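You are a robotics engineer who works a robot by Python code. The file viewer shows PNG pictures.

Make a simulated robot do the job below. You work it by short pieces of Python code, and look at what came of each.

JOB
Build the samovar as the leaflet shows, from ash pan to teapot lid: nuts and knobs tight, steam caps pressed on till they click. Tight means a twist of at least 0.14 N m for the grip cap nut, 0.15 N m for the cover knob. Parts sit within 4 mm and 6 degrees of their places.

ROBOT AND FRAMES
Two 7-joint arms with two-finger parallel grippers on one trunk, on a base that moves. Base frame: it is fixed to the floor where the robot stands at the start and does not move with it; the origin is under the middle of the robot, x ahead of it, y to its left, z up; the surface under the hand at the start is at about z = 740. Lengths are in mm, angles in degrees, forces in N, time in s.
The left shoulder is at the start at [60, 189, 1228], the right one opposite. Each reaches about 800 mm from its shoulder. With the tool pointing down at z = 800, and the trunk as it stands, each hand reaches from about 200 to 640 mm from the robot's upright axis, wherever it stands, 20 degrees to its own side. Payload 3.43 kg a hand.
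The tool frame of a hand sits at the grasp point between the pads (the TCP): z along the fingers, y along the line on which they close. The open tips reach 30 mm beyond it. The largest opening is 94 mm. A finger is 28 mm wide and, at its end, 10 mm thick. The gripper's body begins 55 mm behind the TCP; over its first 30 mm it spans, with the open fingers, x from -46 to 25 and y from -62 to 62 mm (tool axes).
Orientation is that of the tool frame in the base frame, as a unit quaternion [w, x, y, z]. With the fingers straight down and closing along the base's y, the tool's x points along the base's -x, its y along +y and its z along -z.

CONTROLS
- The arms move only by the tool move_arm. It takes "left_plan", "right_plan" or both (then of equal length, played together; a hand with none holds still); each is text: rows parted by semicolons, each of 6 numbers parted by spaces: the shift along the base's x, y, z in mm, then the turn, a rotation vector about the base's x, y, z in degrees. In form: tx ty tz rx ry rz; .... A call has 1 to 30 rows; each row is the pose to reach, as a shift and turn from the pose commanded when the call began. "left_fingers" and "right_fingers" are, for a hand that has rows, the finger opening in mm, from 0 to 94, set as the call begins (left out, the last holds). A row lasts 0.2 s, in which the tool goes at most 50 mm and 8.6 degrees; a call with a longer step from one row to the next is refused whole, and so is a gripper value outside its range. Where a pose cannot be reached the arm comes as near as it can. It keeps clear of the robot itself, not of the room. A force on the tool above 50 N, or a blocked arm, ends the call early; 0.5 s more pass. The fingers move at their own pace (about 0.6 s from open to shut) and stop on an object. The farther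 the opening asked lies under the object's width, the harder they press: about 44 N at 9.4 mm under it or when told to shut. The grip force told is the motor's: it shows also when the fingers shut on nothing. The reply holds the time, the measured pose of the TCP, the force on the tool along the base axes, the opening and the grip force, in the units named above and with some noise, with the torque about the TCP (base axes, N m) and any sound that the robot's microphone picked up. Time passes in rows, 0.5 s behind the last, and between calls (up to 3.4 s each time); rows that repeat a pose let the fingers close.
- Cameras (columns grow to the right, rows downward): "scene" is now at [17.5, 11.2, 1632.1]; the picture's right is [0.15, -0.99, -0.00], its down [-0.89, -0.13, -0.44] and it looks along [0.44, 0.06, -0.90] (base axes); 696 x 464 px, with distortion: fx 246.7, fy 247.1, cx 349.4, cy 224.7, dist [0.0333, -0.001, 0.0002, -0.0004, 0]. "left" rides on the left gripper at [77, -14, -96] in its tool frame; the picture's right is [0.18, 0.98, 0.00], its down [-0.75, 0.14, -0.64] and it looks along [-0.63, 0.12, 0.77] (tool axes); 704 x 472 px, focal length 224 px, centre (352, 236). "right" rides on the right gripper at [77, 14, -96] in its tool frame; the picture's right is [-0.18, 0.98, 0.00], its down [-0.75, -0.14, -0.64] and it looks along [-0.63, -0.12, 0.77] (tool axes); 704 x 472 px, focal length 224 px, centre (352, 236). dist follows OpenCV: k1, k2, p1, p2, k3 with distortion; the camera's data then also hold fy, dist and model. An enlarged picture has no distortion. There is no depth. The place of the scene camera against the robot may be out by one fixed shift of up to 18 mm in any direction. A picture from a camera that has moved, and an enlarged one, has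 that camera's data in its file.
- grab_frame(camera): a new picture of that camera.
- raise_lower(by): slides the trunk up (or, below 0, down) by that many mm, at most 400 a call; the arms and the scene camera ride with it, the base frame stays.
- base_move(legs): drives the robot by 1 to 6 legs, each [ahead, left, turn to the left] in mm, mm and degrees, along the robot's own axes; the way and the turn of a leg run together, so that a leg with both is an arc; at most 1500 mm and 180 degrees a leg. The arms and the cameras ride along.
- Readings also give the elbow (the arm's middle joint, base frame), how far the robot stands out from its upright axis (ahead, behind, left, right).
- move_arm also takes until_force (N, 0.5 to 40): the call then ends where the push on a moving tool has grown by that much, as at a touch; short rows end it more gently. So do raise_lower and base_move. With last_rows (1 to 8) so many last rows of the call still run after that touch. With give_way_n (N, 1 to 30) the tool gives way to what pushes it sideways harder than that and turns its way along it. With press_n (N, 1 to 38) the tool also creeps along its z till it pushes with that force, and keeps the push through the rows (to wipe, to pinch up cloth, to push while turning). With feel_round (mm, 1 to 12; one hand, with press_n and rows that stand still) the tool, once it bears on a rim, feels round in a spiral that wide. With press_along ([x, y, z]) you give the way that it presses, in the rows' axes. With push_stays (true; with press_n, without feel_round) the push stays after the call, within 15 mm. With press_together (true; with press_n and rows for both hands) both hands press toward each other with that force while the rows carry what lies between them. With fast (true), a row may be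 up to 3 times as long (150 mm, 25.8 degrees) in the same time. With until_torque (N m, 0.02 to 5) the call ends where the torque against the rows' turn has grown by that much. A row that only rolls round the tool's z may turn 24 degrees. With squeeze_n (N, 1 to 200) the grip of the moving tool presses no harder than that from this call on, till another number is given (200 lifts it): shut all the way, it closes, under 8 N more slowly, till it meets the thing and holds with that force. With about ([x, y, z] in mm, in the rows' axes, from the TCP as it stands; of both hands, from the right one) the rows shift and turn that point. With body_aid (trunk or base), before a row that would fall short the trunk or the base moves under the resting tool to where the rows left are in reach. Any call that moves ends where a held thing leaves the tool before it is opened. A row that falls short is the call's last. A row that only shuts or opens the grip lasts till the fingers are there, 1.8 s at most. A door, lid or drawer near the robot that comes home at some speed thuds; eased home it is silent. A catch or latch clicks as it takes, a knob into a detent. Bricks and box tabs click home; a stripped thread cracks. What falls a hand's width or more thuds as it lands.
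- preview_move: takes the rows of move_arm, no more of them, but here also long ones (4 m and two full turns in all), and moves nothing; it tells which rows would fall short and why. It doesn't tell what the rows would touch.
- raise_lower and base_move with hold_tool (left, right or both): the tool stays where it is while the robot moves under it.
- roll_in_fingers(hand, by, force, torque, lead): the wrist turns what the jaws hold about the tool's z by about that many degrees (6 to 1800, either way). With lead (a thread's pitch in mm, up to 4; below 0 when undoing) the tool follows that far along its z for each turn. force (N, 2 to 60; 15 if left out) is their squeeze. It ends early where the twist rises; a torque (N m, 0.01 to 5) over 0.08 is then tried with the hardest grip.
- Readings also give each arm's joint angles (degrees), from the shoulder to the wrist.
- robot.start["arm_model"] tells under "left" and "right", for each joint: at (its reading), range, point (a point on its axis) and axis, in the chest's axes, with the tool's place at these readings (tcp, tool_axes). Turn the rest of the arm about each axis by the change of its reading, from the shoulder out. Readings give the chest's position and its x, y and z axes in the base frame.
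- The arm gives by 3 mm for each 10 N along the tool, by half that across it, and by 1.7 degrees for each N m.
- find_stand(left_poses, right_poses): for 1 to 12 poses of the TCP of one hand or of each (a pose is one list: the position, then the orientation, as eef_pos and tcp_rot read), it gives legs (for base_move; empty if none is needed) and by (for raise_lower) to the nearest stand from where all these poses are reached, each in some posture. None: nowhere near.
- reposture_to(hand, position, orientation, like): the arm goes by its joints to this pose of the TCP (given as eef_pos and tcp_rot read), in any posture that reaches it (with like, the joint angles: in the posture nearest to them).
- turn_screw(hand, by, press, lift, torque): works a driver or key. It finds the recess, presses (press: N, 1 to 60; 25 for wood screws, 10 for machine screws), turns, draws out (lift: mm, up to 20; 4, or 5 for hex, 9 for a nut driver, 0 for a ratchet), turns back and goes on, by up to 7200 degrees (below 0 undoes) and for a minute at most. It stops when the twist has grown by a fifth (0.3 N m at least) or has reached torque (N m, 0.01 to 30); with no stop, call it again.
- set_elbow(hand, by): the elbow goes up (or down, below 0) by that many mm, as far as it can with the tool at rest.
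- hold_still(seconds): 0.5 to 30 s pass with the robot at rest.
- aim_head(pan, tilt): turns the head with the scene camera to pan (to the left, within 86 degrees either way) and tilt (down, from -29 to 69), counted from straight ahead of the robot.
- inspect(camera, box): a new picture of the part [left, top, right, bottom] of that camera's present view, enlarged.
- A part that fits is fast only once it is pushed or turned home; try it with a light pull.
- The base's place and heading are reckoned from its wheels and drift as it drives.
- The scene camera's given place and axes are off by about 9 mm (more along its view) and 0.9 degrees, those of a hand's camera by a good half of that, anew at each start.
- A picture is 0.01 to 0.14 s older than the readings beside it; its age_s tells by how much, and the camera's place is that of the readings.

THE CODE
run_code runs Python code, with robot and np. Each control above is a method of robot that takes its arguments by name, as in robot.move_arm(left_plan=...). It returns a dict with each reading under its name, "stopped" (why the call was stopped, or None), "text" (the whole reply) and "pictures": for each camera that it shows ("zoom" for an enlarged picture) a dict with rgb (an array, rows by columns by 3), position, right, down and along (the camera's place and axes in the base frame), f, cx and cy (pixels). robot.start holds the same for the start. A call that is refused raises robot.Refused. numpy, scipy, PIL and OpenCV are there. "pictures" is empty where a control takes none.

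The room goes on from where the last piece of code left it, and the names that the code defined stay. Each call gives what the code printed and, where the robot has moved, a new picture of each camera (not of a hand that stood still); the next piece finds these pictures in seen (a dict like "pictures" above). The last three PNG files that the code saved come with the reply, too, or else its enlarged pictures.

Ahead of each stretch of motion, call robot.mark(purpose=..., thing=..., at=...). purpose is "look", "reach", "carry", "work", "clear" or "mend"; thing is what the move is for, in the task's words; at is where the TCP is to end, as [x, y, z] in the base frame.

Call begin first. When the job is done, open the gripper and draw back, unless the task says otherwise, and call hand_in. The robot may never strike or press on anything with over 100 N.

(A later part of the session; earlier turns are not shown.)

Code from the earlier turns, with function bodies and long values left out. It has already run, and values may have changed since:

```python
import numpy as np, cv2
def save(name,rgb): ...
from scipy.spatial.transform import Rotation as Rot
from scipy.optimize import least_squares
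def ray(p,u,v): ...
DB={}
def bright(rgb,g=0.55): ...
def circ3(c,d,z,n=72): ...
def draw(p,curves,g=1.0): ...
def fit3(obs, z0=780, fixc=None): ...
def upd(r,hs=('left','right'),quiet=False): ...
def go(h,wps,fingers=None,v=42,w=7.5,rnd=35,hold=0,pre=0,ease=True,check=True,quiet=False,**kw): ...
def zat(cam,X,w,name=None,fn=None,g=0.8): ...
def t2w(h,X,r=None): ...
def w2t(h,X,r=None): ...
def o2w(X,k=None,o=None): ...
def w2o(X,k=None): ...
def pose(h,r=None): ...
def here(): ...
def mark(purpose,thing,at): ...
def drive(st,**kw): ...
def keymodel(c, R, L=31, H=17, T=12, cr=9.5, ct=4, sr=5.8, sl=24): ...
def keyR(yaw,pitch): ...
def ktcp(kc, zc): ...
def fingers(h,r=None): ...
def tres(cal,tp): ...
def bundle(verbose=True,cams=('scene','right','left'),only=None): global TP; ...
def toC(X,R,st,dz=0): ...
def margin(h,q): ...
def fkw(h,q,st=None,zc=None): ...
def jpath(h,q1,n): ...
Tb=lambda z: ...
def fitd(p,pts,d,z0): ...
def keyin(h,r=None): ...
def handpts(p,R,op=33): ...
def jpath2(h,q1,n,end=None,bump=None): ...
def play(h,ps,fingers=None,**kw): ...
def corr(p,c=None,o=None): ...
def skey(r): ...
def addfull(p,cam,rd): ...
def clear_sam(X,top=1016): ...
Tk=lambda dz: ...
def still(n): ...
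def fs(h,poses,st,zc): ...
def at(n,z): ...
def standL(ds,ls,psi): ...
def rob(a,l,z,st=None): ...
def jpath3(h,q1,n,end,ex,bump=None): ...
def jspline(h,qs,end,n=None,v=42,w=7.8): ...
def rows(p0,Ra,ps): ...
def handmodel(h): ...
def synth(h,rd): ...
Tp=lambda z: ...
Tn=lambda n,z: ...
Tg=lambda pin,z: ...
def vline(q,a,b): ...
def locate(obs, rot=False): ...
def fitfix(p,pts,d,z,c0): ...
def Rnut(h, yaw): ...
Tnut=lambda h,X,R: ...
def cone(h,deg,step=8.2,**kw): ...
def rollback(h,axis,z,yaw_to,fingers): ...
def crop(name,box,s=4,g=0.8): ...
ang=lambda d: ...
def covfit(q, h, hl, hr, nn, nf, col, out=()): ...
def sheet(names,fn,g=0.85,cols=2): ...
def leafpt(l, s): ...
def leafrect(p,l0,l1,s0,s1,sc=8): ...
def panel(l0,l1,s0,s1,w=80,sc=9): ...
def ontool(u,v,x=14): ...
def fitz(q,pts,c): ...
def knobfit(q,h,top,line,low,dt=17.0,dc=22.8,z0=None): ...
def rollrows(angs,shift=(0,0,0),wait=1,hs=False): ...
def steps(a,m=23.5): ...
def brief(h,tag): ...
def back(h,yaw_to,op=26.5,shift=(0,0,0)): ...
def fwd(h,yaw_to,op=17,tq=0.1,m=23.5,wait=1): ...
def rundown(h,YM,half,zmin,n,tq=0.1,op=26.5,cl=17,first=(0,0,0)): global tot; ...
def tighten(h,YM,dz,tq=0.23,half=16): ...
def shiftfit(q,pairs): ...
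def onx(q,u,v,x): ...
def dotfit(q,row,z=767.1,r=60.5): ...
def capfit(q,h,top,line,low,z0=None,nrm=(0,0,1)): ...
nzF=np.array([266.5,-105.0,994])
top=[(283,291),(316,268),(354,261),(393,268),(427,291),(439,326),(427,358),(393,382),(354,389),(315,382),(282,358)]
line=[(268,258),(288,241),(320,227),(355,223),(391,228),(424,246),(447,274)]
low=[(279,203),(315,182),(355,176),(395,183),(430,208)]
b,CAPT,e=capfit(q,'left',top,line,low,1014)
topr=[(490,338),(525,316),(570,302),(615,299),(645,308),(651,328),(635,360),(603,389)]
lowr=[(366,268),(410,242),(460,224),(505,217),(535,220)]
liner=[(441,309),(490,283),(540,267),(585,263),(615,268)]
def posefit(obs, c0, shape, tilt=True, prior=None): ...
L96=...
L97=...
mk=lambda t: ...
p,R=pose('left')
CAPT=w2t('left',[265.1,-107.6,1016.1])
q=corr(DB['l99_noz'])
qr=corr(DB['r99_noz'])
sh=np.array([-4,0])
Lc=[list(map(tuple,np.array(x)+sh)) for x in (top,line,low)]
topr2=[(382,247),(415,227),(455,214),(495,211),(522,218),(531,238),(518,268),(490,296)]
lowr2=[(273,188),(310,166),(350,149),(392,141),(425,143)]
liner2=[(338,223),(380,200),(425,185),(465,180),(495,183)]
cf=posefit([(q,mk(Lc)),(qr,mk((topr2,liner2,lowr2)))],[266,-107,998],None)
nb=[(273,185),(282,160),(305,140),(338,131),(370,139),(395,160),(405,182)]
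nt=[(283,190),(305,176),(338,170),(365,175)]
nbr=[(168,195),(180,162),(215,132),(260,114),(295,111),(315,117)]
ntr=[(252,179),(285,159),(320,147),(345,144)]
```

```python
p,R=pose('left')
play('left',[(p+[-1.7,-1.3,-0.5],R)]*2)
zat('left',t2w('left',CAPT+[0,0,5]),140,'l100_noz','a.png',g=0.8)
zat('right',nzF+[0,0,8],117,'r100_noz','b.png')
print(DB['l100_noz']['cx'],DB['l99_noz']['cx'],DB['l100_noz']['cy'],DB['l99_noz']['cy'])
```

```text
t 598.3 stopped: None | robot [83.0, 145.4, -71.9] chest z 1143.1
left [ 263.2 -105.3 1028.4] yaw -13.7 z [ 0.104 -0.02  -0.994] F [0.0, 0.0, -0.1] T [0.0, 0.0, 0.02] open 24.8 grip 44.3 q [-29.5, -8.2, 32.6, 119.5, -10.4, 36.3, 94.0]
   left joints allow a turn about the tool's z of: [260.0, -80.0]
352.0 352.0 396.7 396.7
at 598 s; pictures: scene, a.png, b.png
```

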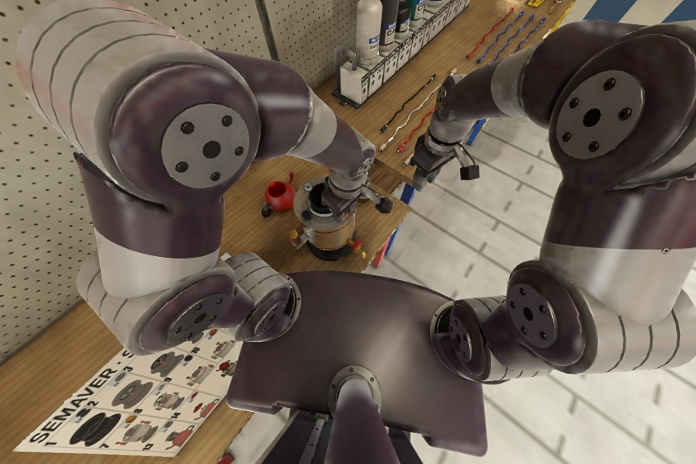

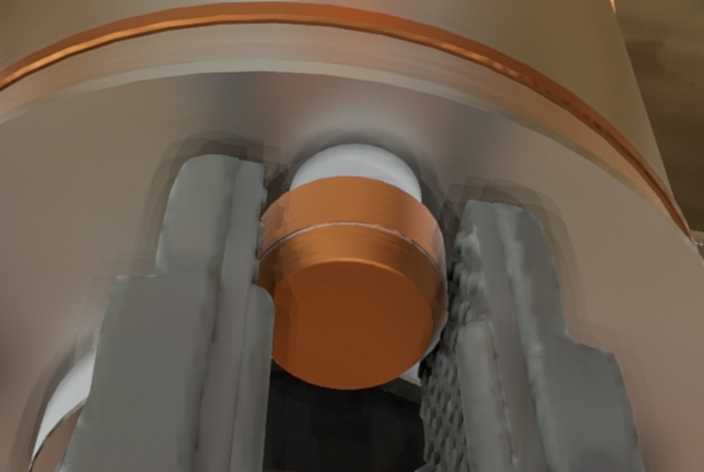

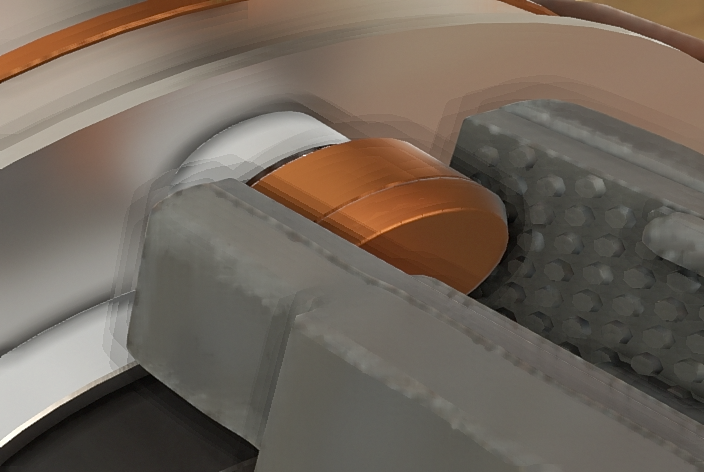

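```python
p,R=pose('left')
mark('work','steam cap',p-[0,0,12])
r=play('left',[(p,R)]*8,press_n=5,press_along=[0,0,-1])
print(t2w('left',CAPT),[l for l in r['text'].split('\n') if 'sound' in l])
zat('left',t2w('left',CAPT+[0,0,5]),140,'l101_noz','a.png',g=0.8)
zat('right',nzF+[0,0,8],117,'r101_noz','b.png')
```

```text
t 600.1 stopped: None | robot [83.0, 145.4, -71.9] chest z 1143.1
left [ 262.3 -106.3 1025.2] yaw -13.7 z [ 0.104 -0.02  -0.994] F [0.0, -0.3, 5.6] T [-0.04, -0.01, -0.03] open 24.8 grip 43.7 q [-29.5, -7.9, 33.0, 119.5, -10.6, 35.5, 94.3]
   left_mean force: [-0.4, -0.23, 2.99] | left joints allow a turn about the tool's z of: [260.0, -70.0]
[ 264.36076744 -106.62864259  993.9       ] []
at 600 s; pictures: scene, left, a.png, b.png
```

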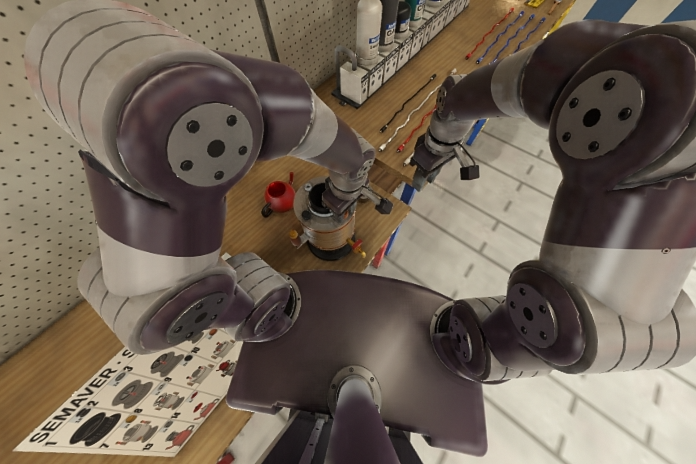

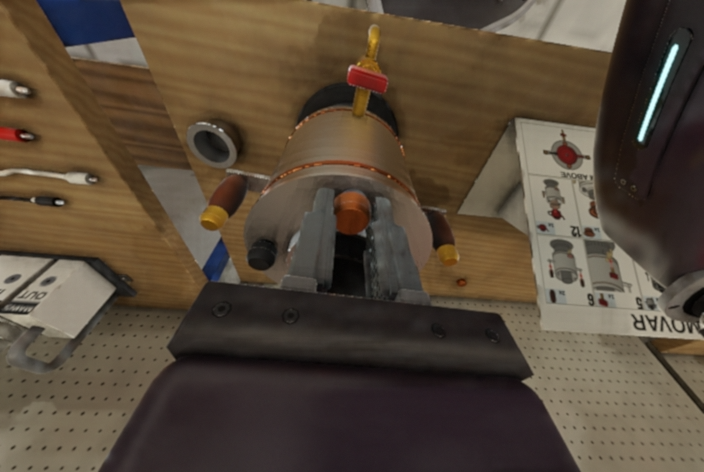

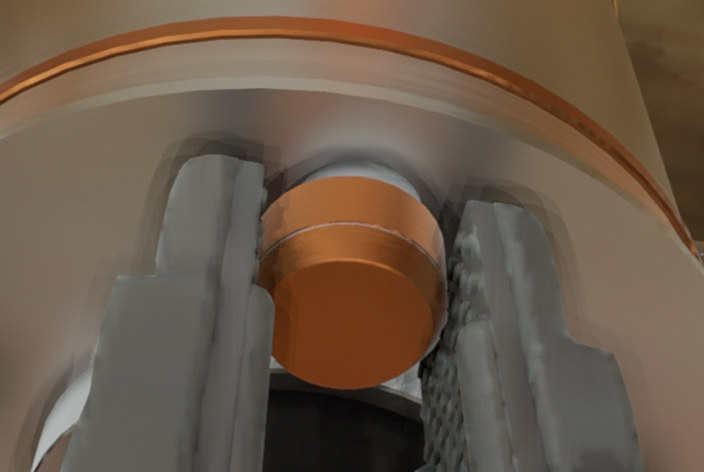

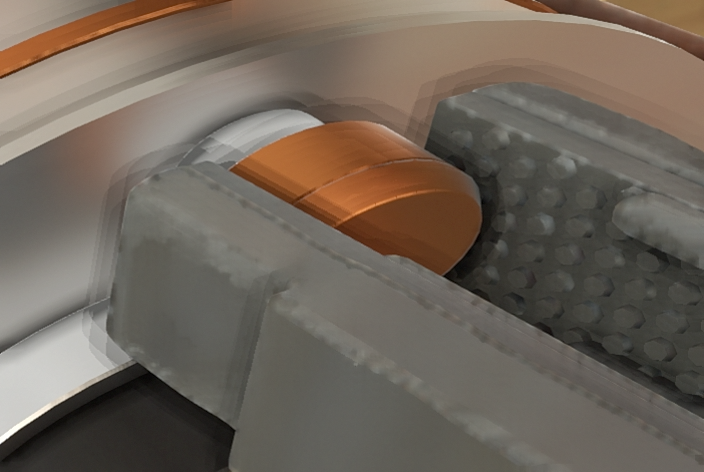

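```python
q=corr(DB['l101_noz']); qr=corr(DB['r101_noz'])
topr3=[(335,227),(368,207),(407,194),(447,190),(474,198),(483,217),(470,247),(443,275)]
lowr3=[(229,169),(265,147),(305,130),(347,121),(378,123)]
liner3=[(293,203),(333,181),(378,165),(418,159),(447,162)]
print(posefit([(q,mk(Lc)),(qr,mk((topr3,liner3,lowr3)))],[266,-107,994],None))
print(capfit(q,'left',*Lc,993),capfit(qr,'left',topr3,liner3,lowr3,993))
nb=[(303,180),(325,166),(355,161),(385,167),(408,183),(420,202)]
nbr=[(185,158),(215,131),(260,112),(295,109),(312,113)]
print(fitfix(q,nb,18.7,984,[265,-106]),fitfix(qr,nbr,18.7,984,[265,-106]),fit3([(q,nb),(qr,nbr)],984))
save('a.png',cv2.resize(bright(DB['l101_noz']['rgb'],0.8)[130:260,250:460],None,fx=4,fy=4,interpolation=cv2.INTER_CUBIC))
```

```text
(array([ 2.6439e+02, -1.0671e+02,  9.9374e+02,  2.1000e-01,  1.9400e+00]), np.float64(0.74))
(array([ 265.82, -106.83,  992.5 ]), array([-3.000e-02,  1.800e-01,  3.289e+01]), np.float64(0.8)) (array([ 265.5 , -106.4 ,  993.38]), array([ 0.29,  0.53, 31.97]), np.float64(0.45))
(array([ 265.6, -106.3]), array([ 0.1,  0. , -0.1, -0. , -0. ,  0.1])) (array([ 265.7, -105.5]), array([-0.1,  0.2, -0.1, -0.1,  0.1])) (array([ 264.9, -106.2,  984.9,   18.7]), 0.3)
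at 600 s; pictures: a.png
```

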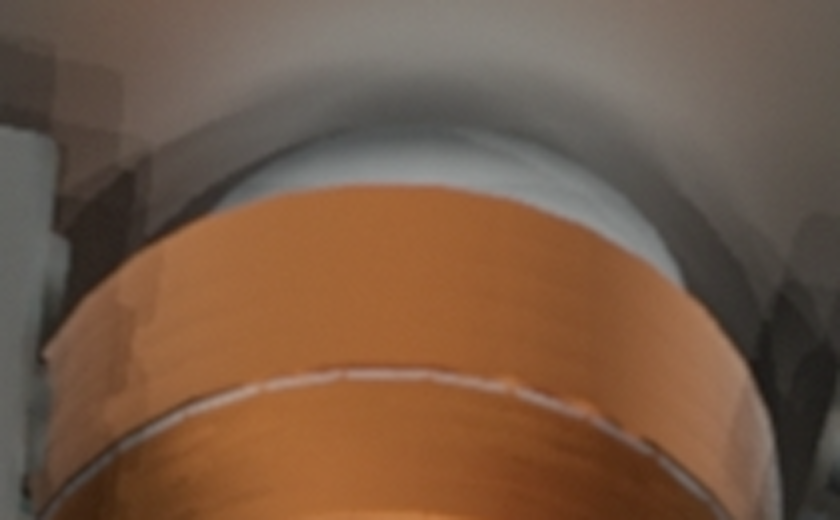

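```python
p,R=pose('left'); d=np.array([0.4,0.6,0])
r=play('left',[(p+d,R)]*8,press_n=20,press_along=[0,0,-1])
print(t2w('left',CAPT),[l for l in r['text'].split('\n') if 'sound' in l or 'click' in l])
zat('left',t2w('left',CAPT+[0,0,5]),140,'l102_noz','a.png',g=0.8)
zat('right',nzF+[0,0,8],117,'r102_noz','b.png')
```

```text
t 601.9 stopped: None | robot [83.0, 145.4, -71.9] chest z 1142.1
left [ 261.9 -106.3 1024.6] yaw -13.8 z [ 0.108 -0.023 -0.994] F [-0.7, -0.4, 18.7] T [0.19, -0.11, 0.04] open 24.8 grip 44.3 q [-29.7, -7.6, 33.1, 119.2, -10.9, 35.5, 94.7]
   left_mean force: [0.34, -0.69, 18.84] | left joints allow a turn about the tool's z of: [270.0, -70.0]
[ 264.07866556 -106.72018101  993.30870947] []
at 602 s; pictures: scene, a.png, b.png
```

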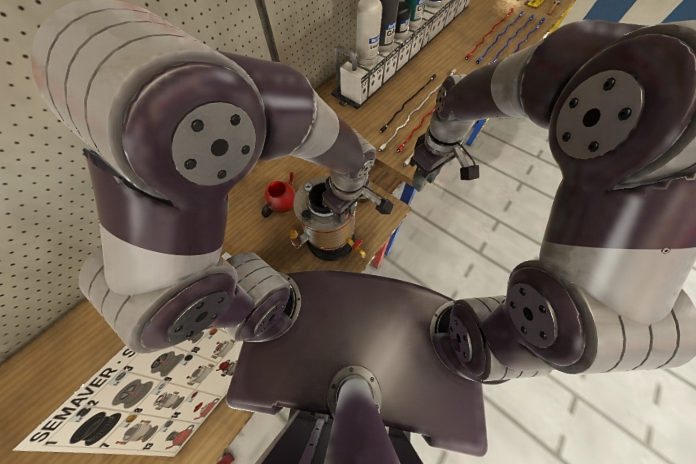

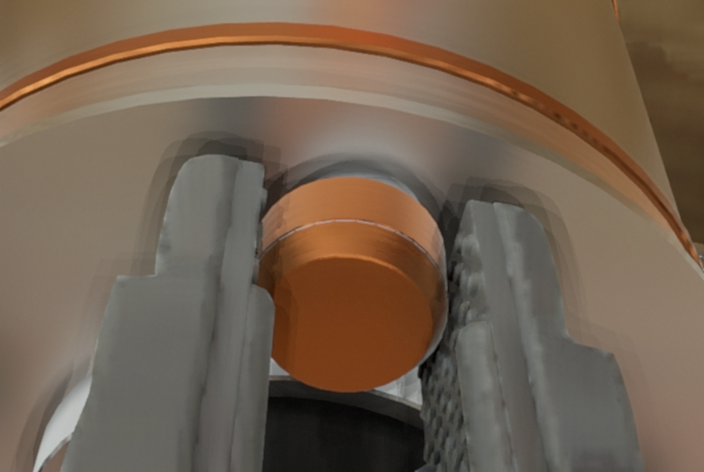

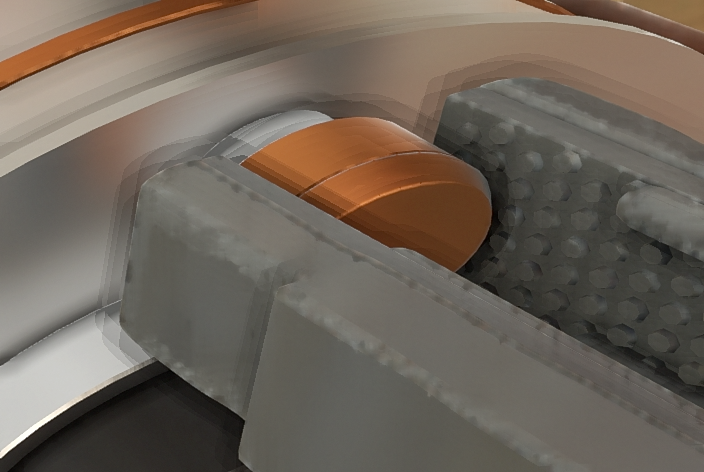

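```python
q=corr(DB['l102_noz']); qr=corr(DB['r102_noz'])
save('a.png',np.hstack([cv2.resize(bright(DB['l102_noz']['rgb'],0.8)[140:410,245:465],None,fx=3,fy=3,interpolation=cv2.INTER_CUBIC),cv2.resize(bright(DB['r102_noz']['rgb'],0.8)[60:330,190:510],None,fx=3,fy=3,interpolation=cv2.INTER_CUBIC)]))
```

```text
at 602 s; pictures: a.png
```

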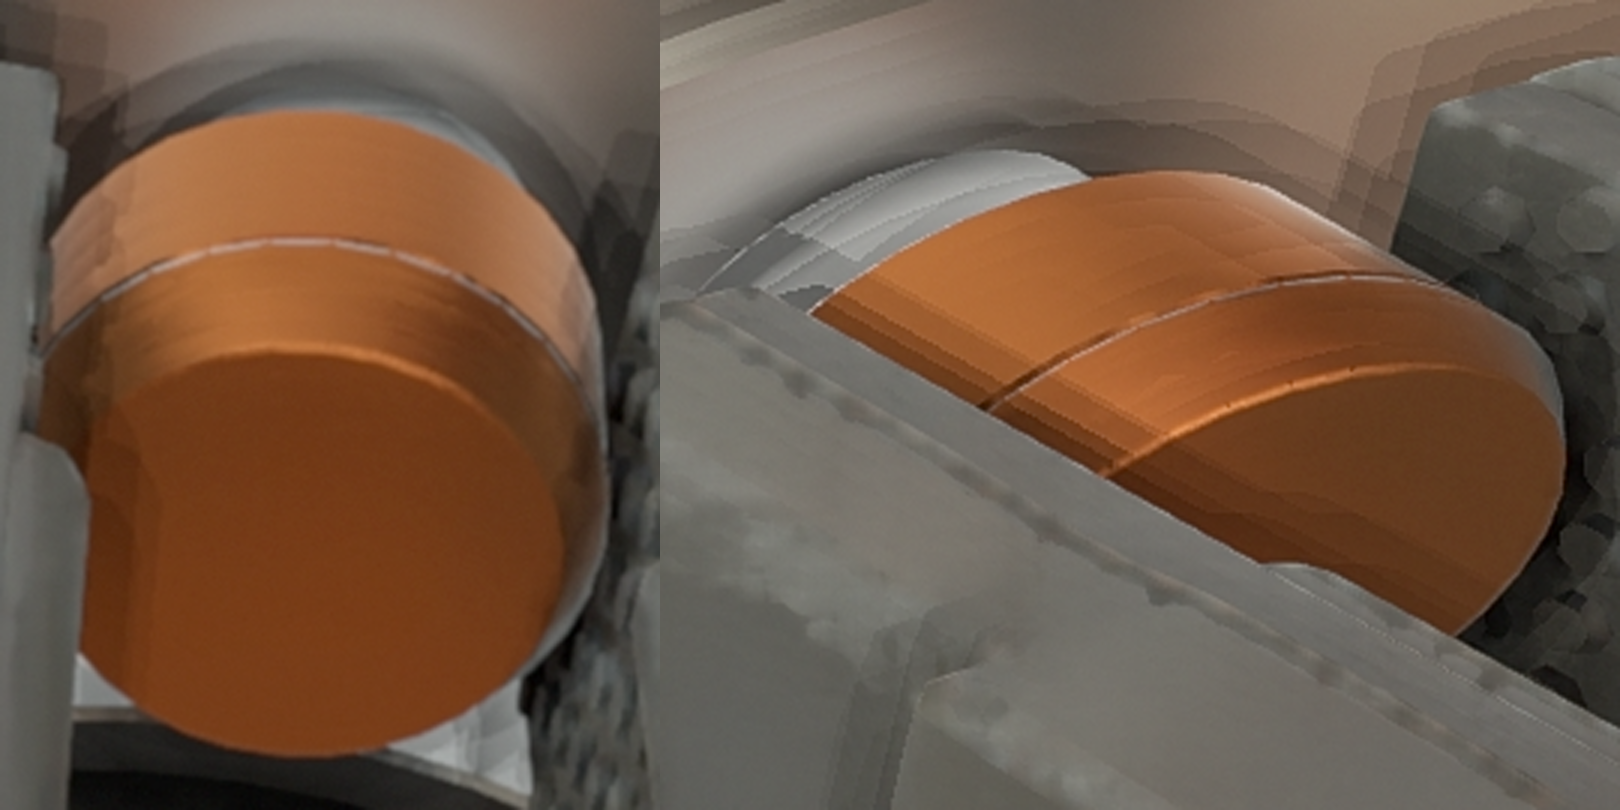

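```python
cl=lambda pts:[((u+0.5)/3-0.5+245,(v+0.5)/3-0.5+140) for u,v in pts]; cr=lambda pts:[((u-660+0.5)/3-0.5+190,(v+0.5)/3-0.5+60) for u,v in pts]
tl=cl([(110,412),(200,364),(310,349),(420,370),(510,432),(560,530),(545,632),(480,706),(400,745),(310,757),(210,742),(125,700)])
ll=cl([(45,356),(105,297),(200,256),(310,241),(420,260),(510,313),(580,390)])
bl=cl([(55,235),(120,168),(210,124),(310,110),(410,124),(500,172),(570,245)])
tr=cr([(1100,477),(1180,430),(1290,386),(1400,366),(1490,372),(1550,408),(1565,465),(1535,555),(1460,632)])
lr=cr([(985,412),(1070,356),(1170,313),(1280,284),(1380,276),(1440,285)])
br=cr([(808,314),(880,263),(980,212),(1080,180),(1170,171),(1230,179)])
print(posefit([(q,mk((tl,ll,bl))),(qr,mk((tr,lr,br)))],[266,-107,994],None))
print(posefit([(q,mk((tl,ll,bl)))],[266,-107,994],None),posefit([(qr,mk((tr,lr,br)))],[266,-107,994],None))
nb=cl([(250,108),(300,96),(350,94),(410,102),(470,126),(515,175)])
nbr=cr([(700,292),(760,235),(850,183),(930,157),(1000,150),(1050,157)])
print(fitfix(q,nb,18.7,984.5,[265,-106]),fitfix(qr,nbr,18.7,984.5,[265,-106]),fit3([(q,nb),(qr,nbr)],984))
```

```text
(array([ 263.07, -106.8 ,  995.07,    1.1 ,   -1.8 ]), np.float64(0.63))
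(array([ 2.6431e+02, -1.0714e+02,  9.9356e+02,  7.9000e-01, -1.1900e+00]), np.float64(0.32)) (array([ 2.6329e+02, -1.0638e+02,  9.9482e+02,  7.5000e-01, -2.0500e+00]), np.float64(0.21))
(array([ 266.2, -105.9]), array([ 0.1, -0. , -0.1, -0. ,  0.1, -0.1])) (array([ 266. , -104.5]), array([-0.1,  0.1,  0.1, -0. , -0.1, -0. ])) (array([ 265. , -105.2,  985.1,   17.6]), 0.63)
at 602 s; pictures: none, as the robot has not moved
```

```python
p,R=pose('left'); cb=np.array([263.1,-106.8,995.0])
Rc_=Rot.from_rotvec(np.radians([-0.8,1.8,0]))
t=cb+Rc_.apply(p-cb)+[1.6,0.9,7.5]
mark('mend','steam cap',t)
play('left',[(p+[0,0,6],R),(t,Rc_*R),(t,Rc_*R)])
zat('left',t2w('left',CAPT+[0,0,5]),140,'l103_noz'); zat('right',nzF+[0,0,8],117,'r103_noz')
def two(l,r,fn='a.png'):
    save(fn,np.hstack([cv2.resize(bright(DB[l]['rgb'],0.8)[120:410,245:465],None,fx=3,fy=3,interpolation=cv2.INTER_CUBIC),cv2.resize(bright(DB[r]['rgb'],0.8)[60:350,160:560],None,fx=3,fy=3,interpolation=cv2.INTER_CUBIC)]))
two('l103_noz','r103_noz')
```

```text
t 603.4 stopped: None | robot [83.0, 145.4, -71.9] chest z 1143.6
left [ 263.5 -104.7 1024.4] yaw -13.9 z [ 0.074 -0.042 -0.996] F [-0.4, -2.2, -0.8] T [-0.11, 0.03, 0.03] open 24.8 grip 44.0 q [-28.0, -9.3, 33.2, 121.0, -8.3, 33.4, 91.0]
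   left joints allow a turn about the tool's z of: [260.0, -80.0]
at 603 s; pictures: scene, a.png
```

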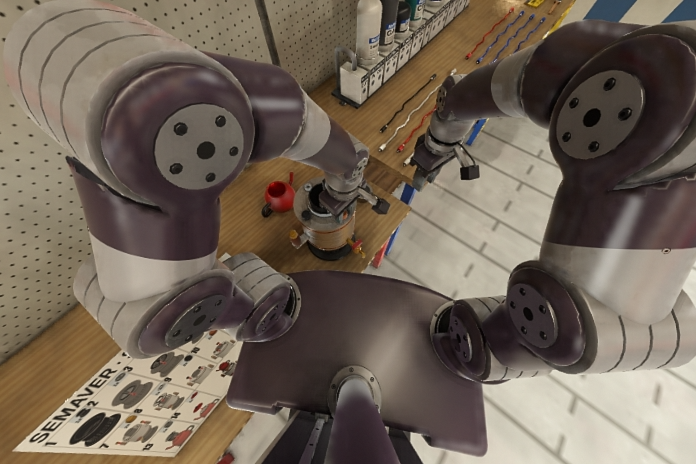

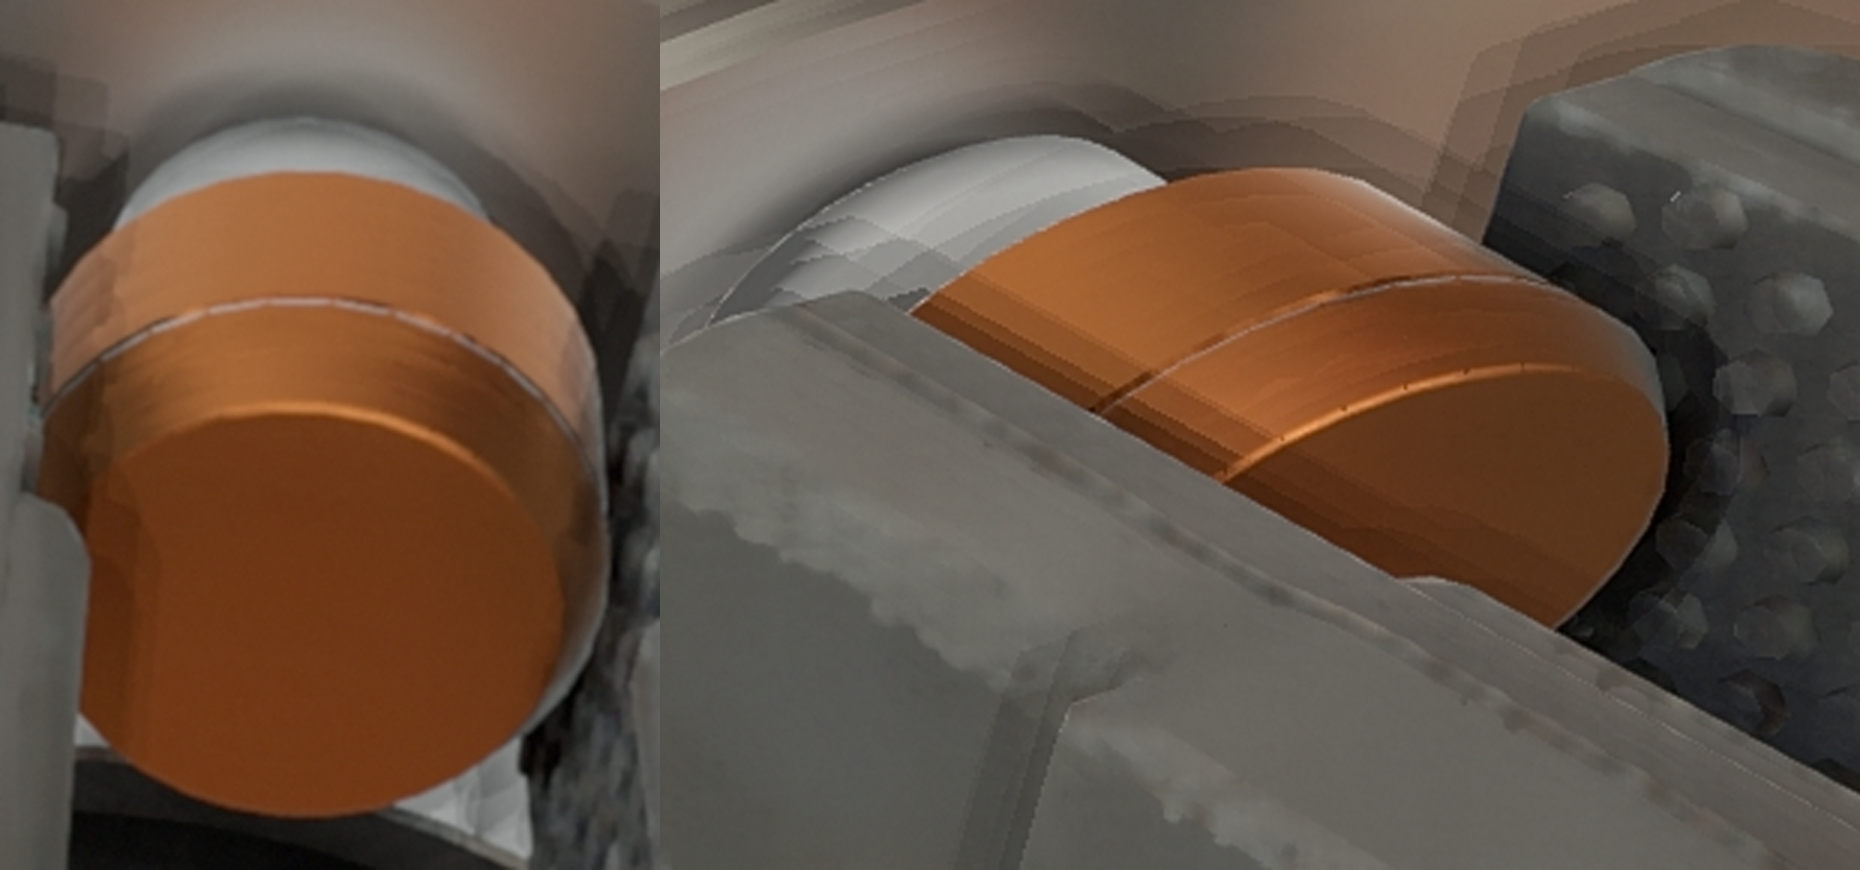

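```python
p,R=pose('left'); d=np.array([0,-0.3,0])
mark('work','steam cap',p-[0,0,9])
r=play('left',[(p+d,R)]*8,press_n=12,press_along=[0,0,-1])
print(t2w('left',CAPT),[l for l in r['text'].split('\n') if 'sound' in l or 'click' in l])
zat('left',t2w('left',CAPT+[0,0,5]),140,'l104_noz'); zat('right',nzF+[0,0,8],117,'r104_noz'); two('l104_noz','r104_noz')
```

```text
t 605.2 stopped: None | robot [83.0, 145.4, -71.9] chest z 1143.7
left [ 264.5 -103.5 1015.3] yaw -14.0 z [ 0.074 -0.042 -0.996] F [1.5, -2.7, 13.2] T [0.05, 0.02, -0.02] open 24.8 grip 44.2 q [-28.0, -8.2, 34.4, 120.8, -8.8, 31.4, 91.6]
   left_mean force: [-0.34, -2.34, 6.96] | left joints allow a turn about the tool's z of: [260.0, -80.0] | heard: snap
[ 265.60214226 -104.50071756  983.96599704] []
at 605 s; pictures: scene, left, a.png
```

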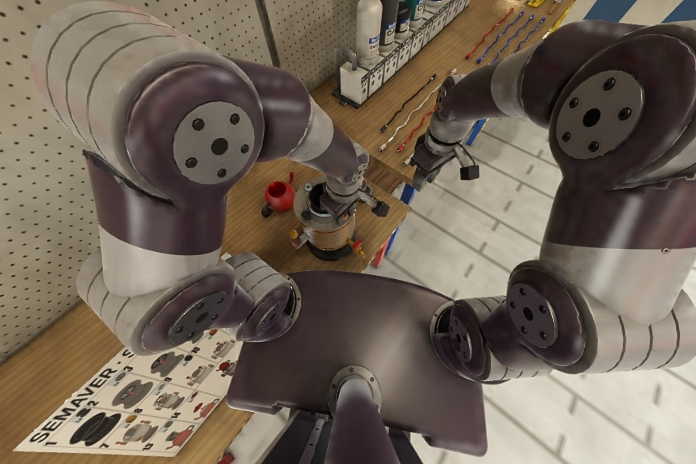

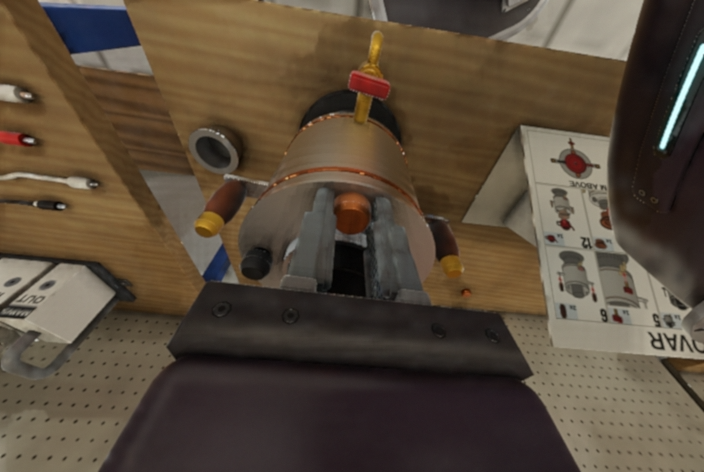

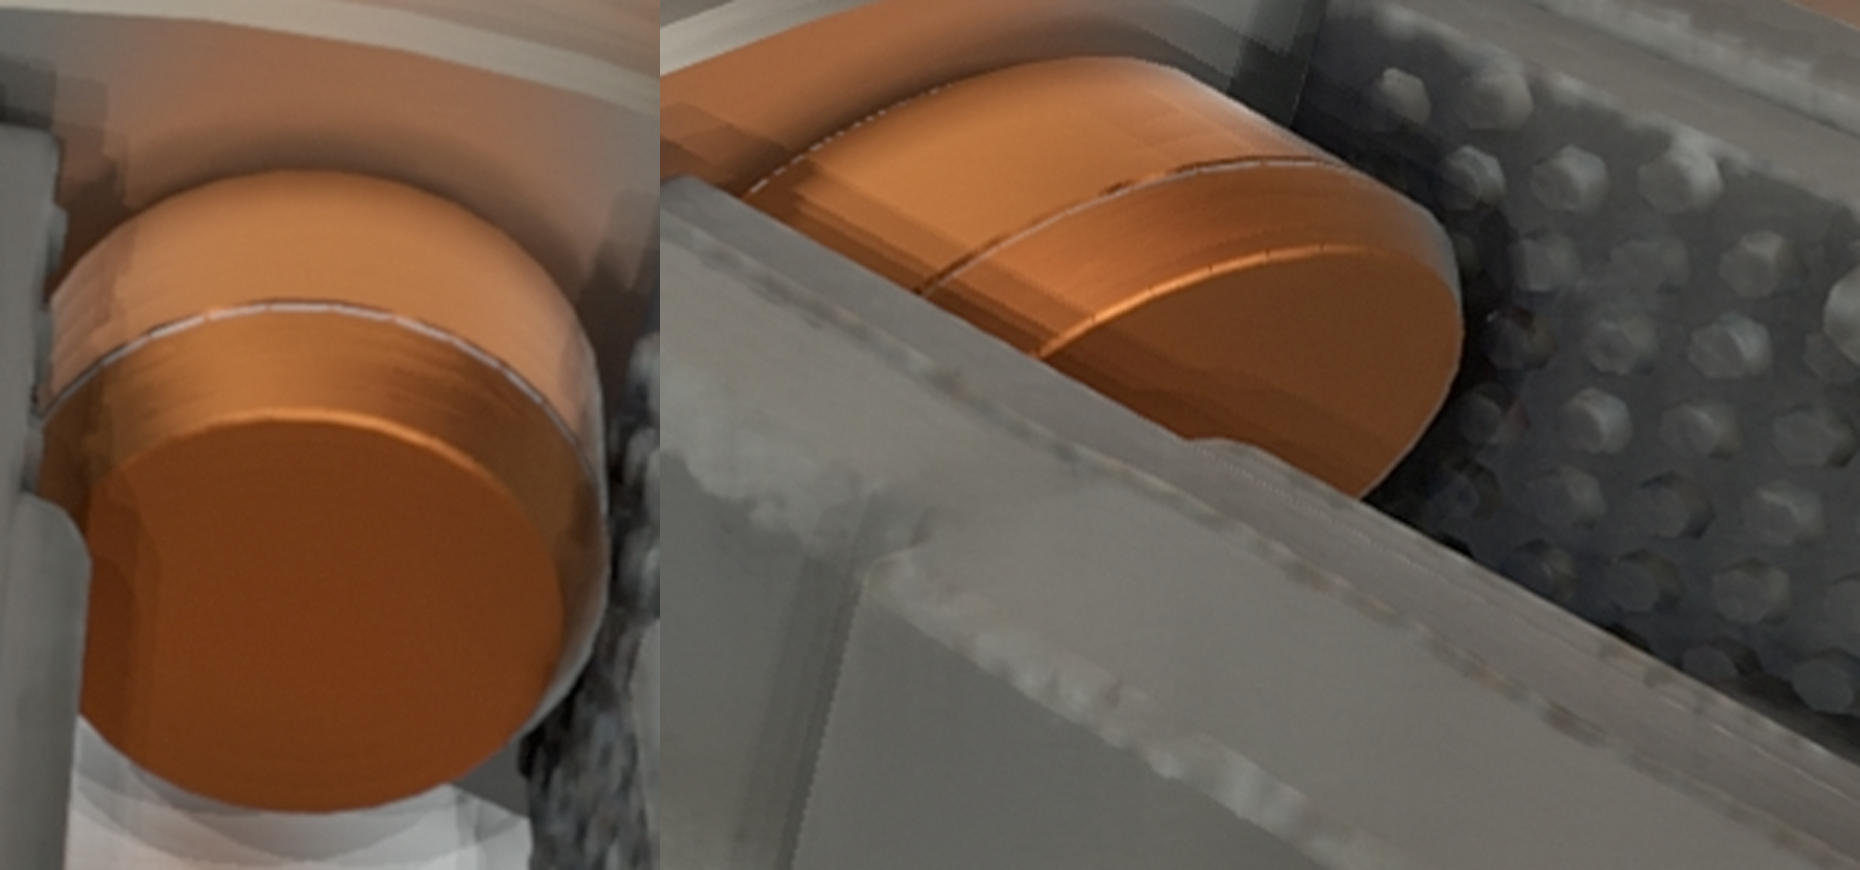

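```python
for k in ('l60_pin','l81_stud','l82_stud','l93_stud','l94_stud'): print(k,[l for l in DB[k]['read']['text'].split('\n') if 'heard' in l])
p,R=pose('left')
r=play('left',[(p+[0,-0.3,0],R)]*7,press_n=2.5,press_along=[0,0,1])
print(t2w('left',CAPT))
zat('left',t2w('left',CAPT+[0,0,5]),140,'l105_noz'); zat('right',nzF+[0,0,8],117,'r105_noz'); two('l105_noz','r105_noz')
```

```text
l60_pin []
l81_stud []
l82_stud []
l93_stud []
l94_stud []
t 606.9 stopped: None | robot [83.0, 145.4, -71.9] chest z 1143.6
left [ 263.5 -103.  1021. ] yaw -13.7 z [ 0.074 -0.04  -0.996] F [0.9, 0.3, 0.5] T [-0.01, -0.02, 0.04] open 24.8 grip 44.2 q [-28.1, -8.8, 33.6, 121.0, -8.5, 32.8, 91.3]
   left_mean force: [-0.25, 0.08, -0.22] | left joints allow a turn about the tool's z of: [260.0, -80.0] | heard: pop
[ 264.58815297 -103.87953351  989.66448018]
at 607 s; pictures: scene, left, a.png
```

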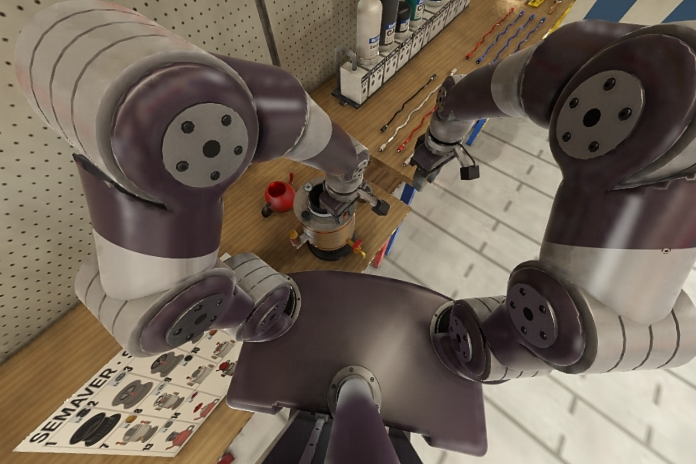

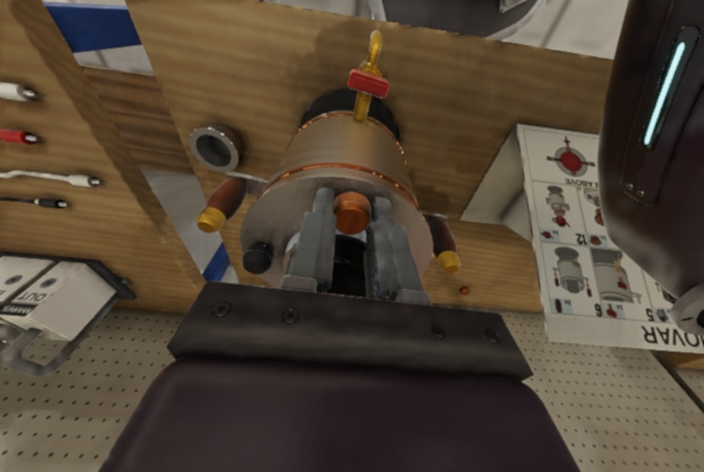

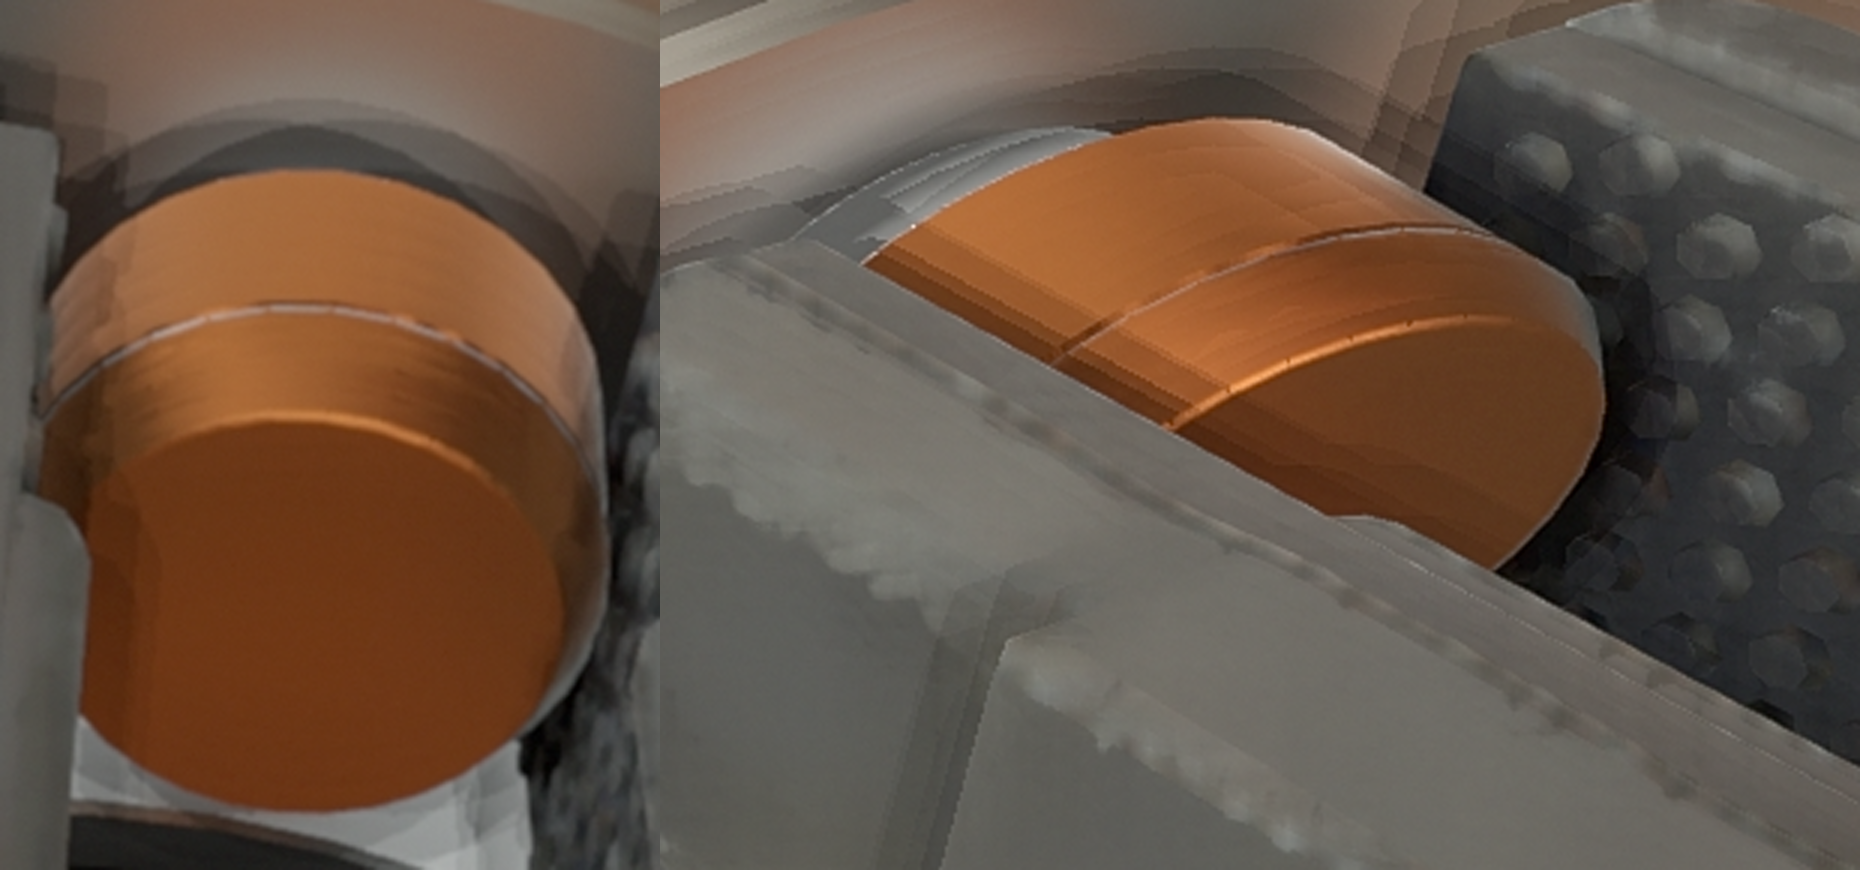

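```python
p,R=pose('left')
mark('mend','steam cap',p-[0,0,6])
play('left',[(p+[0,0,1.5],R),(p+[0,0,3],R)])
p,R=pose('left')
mark('work','steam cap',p-[0,0,9])
r=play('left',[(p,R)]*9,press_n=12,press_along=[0,0,-1])
print(t2w('left',CAPT))
zat('left',t2w('left',CAPT+[0,0,5]),140,'l106_noz'); zat('right',nzF+[0,0,8],117,'r106_noz'); two('l106_noz','r106_noz')
```

```text
t 607.7 stopped: None | robot [83.0, 145.4, -71.9] chest z 1143.6
left [ 264.3 -103.9 1024.6] yaw -13.7 z [ 0.074 -0.04  -0.996] F [-0.8, -0.1, -0.5] T [-0.02, -0.01, -0.02] open 24.8 grip 44.5 q [-28.0, -9.0, 33.2, 120.9, -8.3, 33.6, 90.9]
   left joints allow a turn about the tool's z of: [260.0, -80.0]
t 609.7 stopped: None | robot [83.0, 145.4, -71.9] chest z 1143.7
left [ 263.5 -103.9 1015.5] yaw -13.7 z [ 0.076 -0.04  -0.996] F [-0.3, -0.3, 10.2] T [0.05, -0.02, -0.03] open 24.8 grip 44.3 q [-28.0, -8.2, 34.4, 120.8, -8.8, 31.5, 91.5]
   left_mean force: [0.34, -0.1, 7.67] | left joints allow a turn about the tool's z of: [260.0, -80.0] | heard: snap
[ 264.68632798 -104.78496645  984.16690722]
at 610 s; pictures: scene, left, a.png
```

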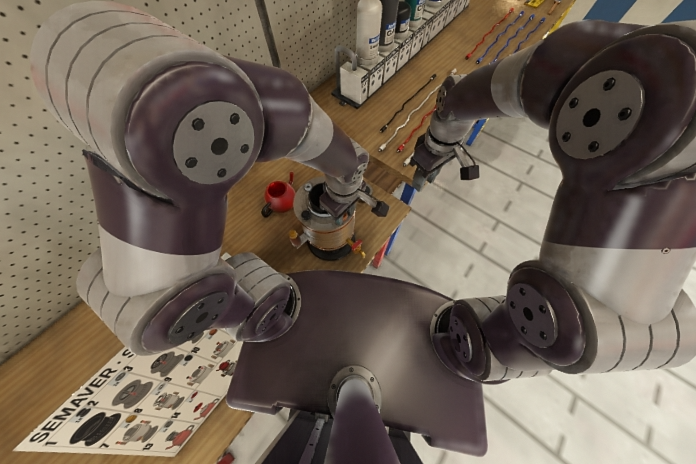

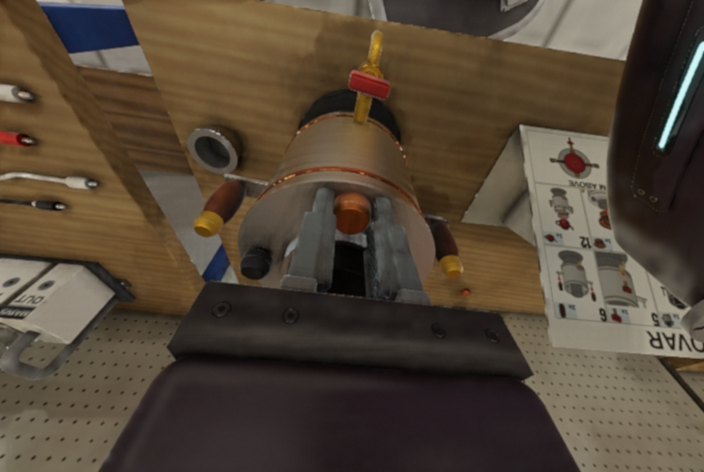

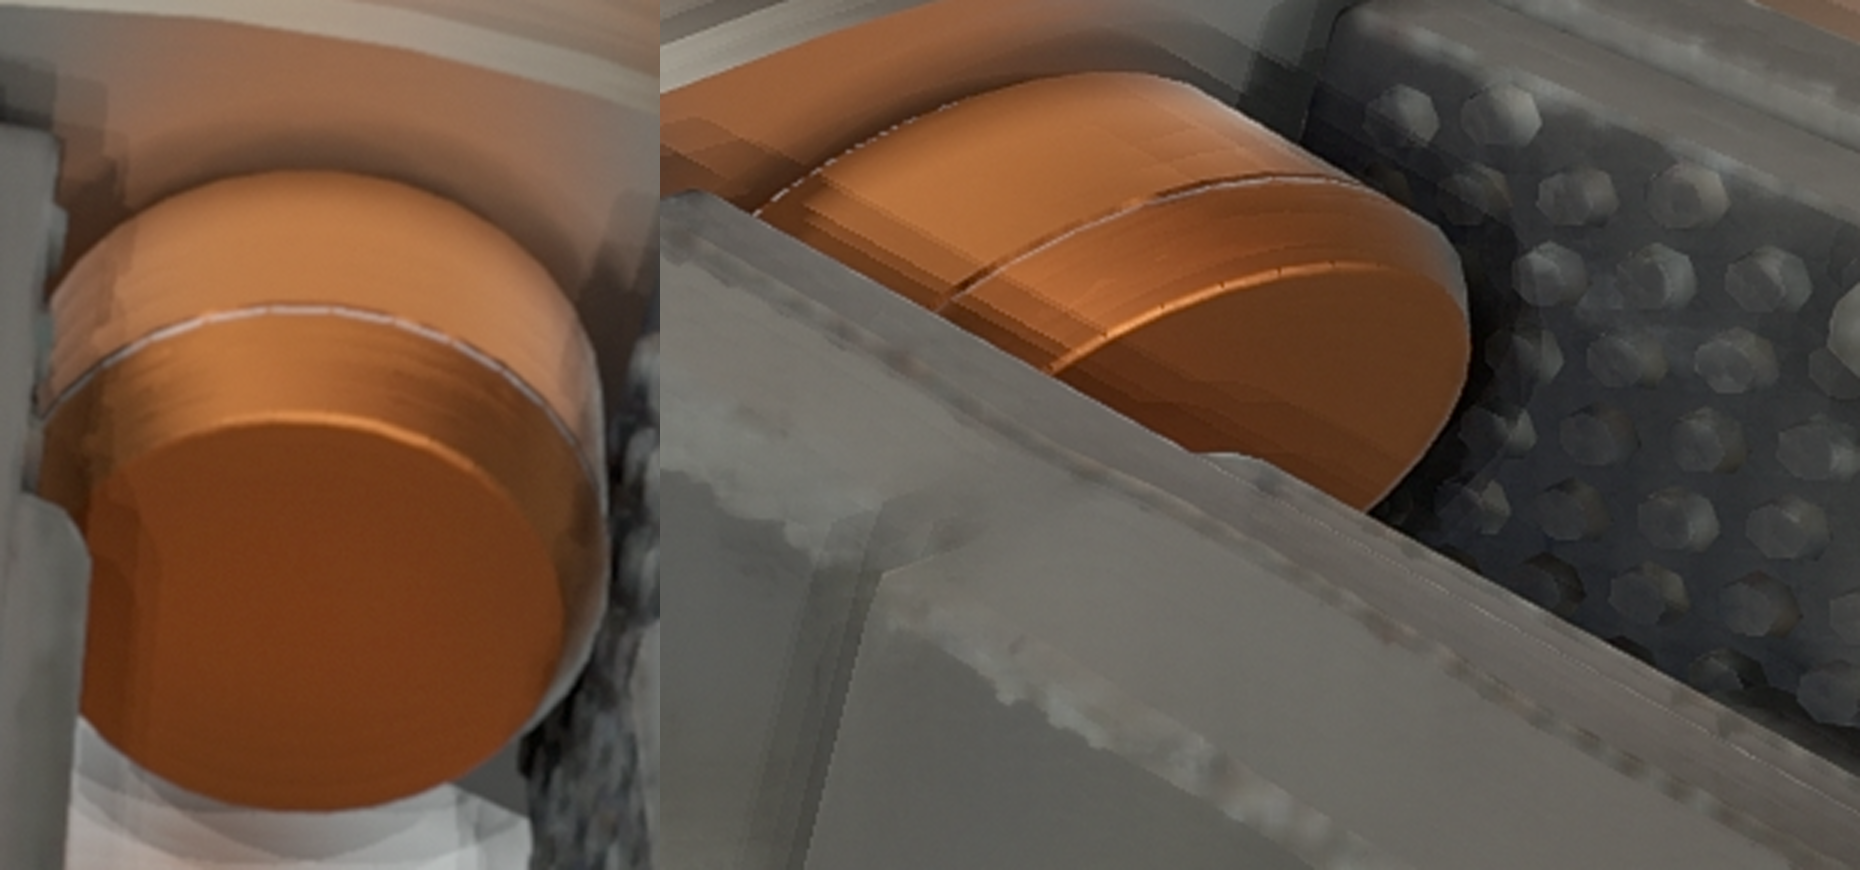

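```python
def easepull(h,first,target=-1.5,nmax=6):
    dz=first
    for i in range(nmax):
        n=max(1,int(np.ceil(dz/0.8)))
        rs=['0 0 %.2f 0 0 0'%(dz*(k+1)/n) for k in range(n)]+['0 0 %.2f 0 0 0'%dz]*3
        r=upd(robot.move_arm(**{h+'_plan':'; '.join(rs)}),quiet=True)
        fz=(r[h+'_mean force'][2]+r[h+'_contact_force'][2])/2
        print('dz %.1f'%dz,pose(h)[0].round(1),r[h+'_mean force'],r[h+'_contact_force'],r.get('heard'))
        if r.get('heard') or fz<target: return r
        dz=float(np.clip((fz-target+0.5)*0.25,0.3,2.5))
    return r
r=easepull('left',3.2)
zat('left',t2w('left',CAPT+[0,0,5]),140,'l107_noz'); zat('right',nzF+[0,0,8],117,'r107_noz'); two('l107_noz','r107_noz')
```

```text
dz 3.2 [ 263.5 -103.9 1015.5] [-1.96, 1.08, 4.54] [-2.1, 1.1, 5.0] None
dz 1.7 [ 263.6 -103.9 1015.5] [-1.97, -1.34, -1.29] [-1.7, -0.6, -1.7] None
dz 0.3 [ 263.7 -103.5 1015.5] [-2.46, -0.51, -4.08] [-2.3, -0.9, -4.4] None
at 613 s; pictures: scene, a.png
```

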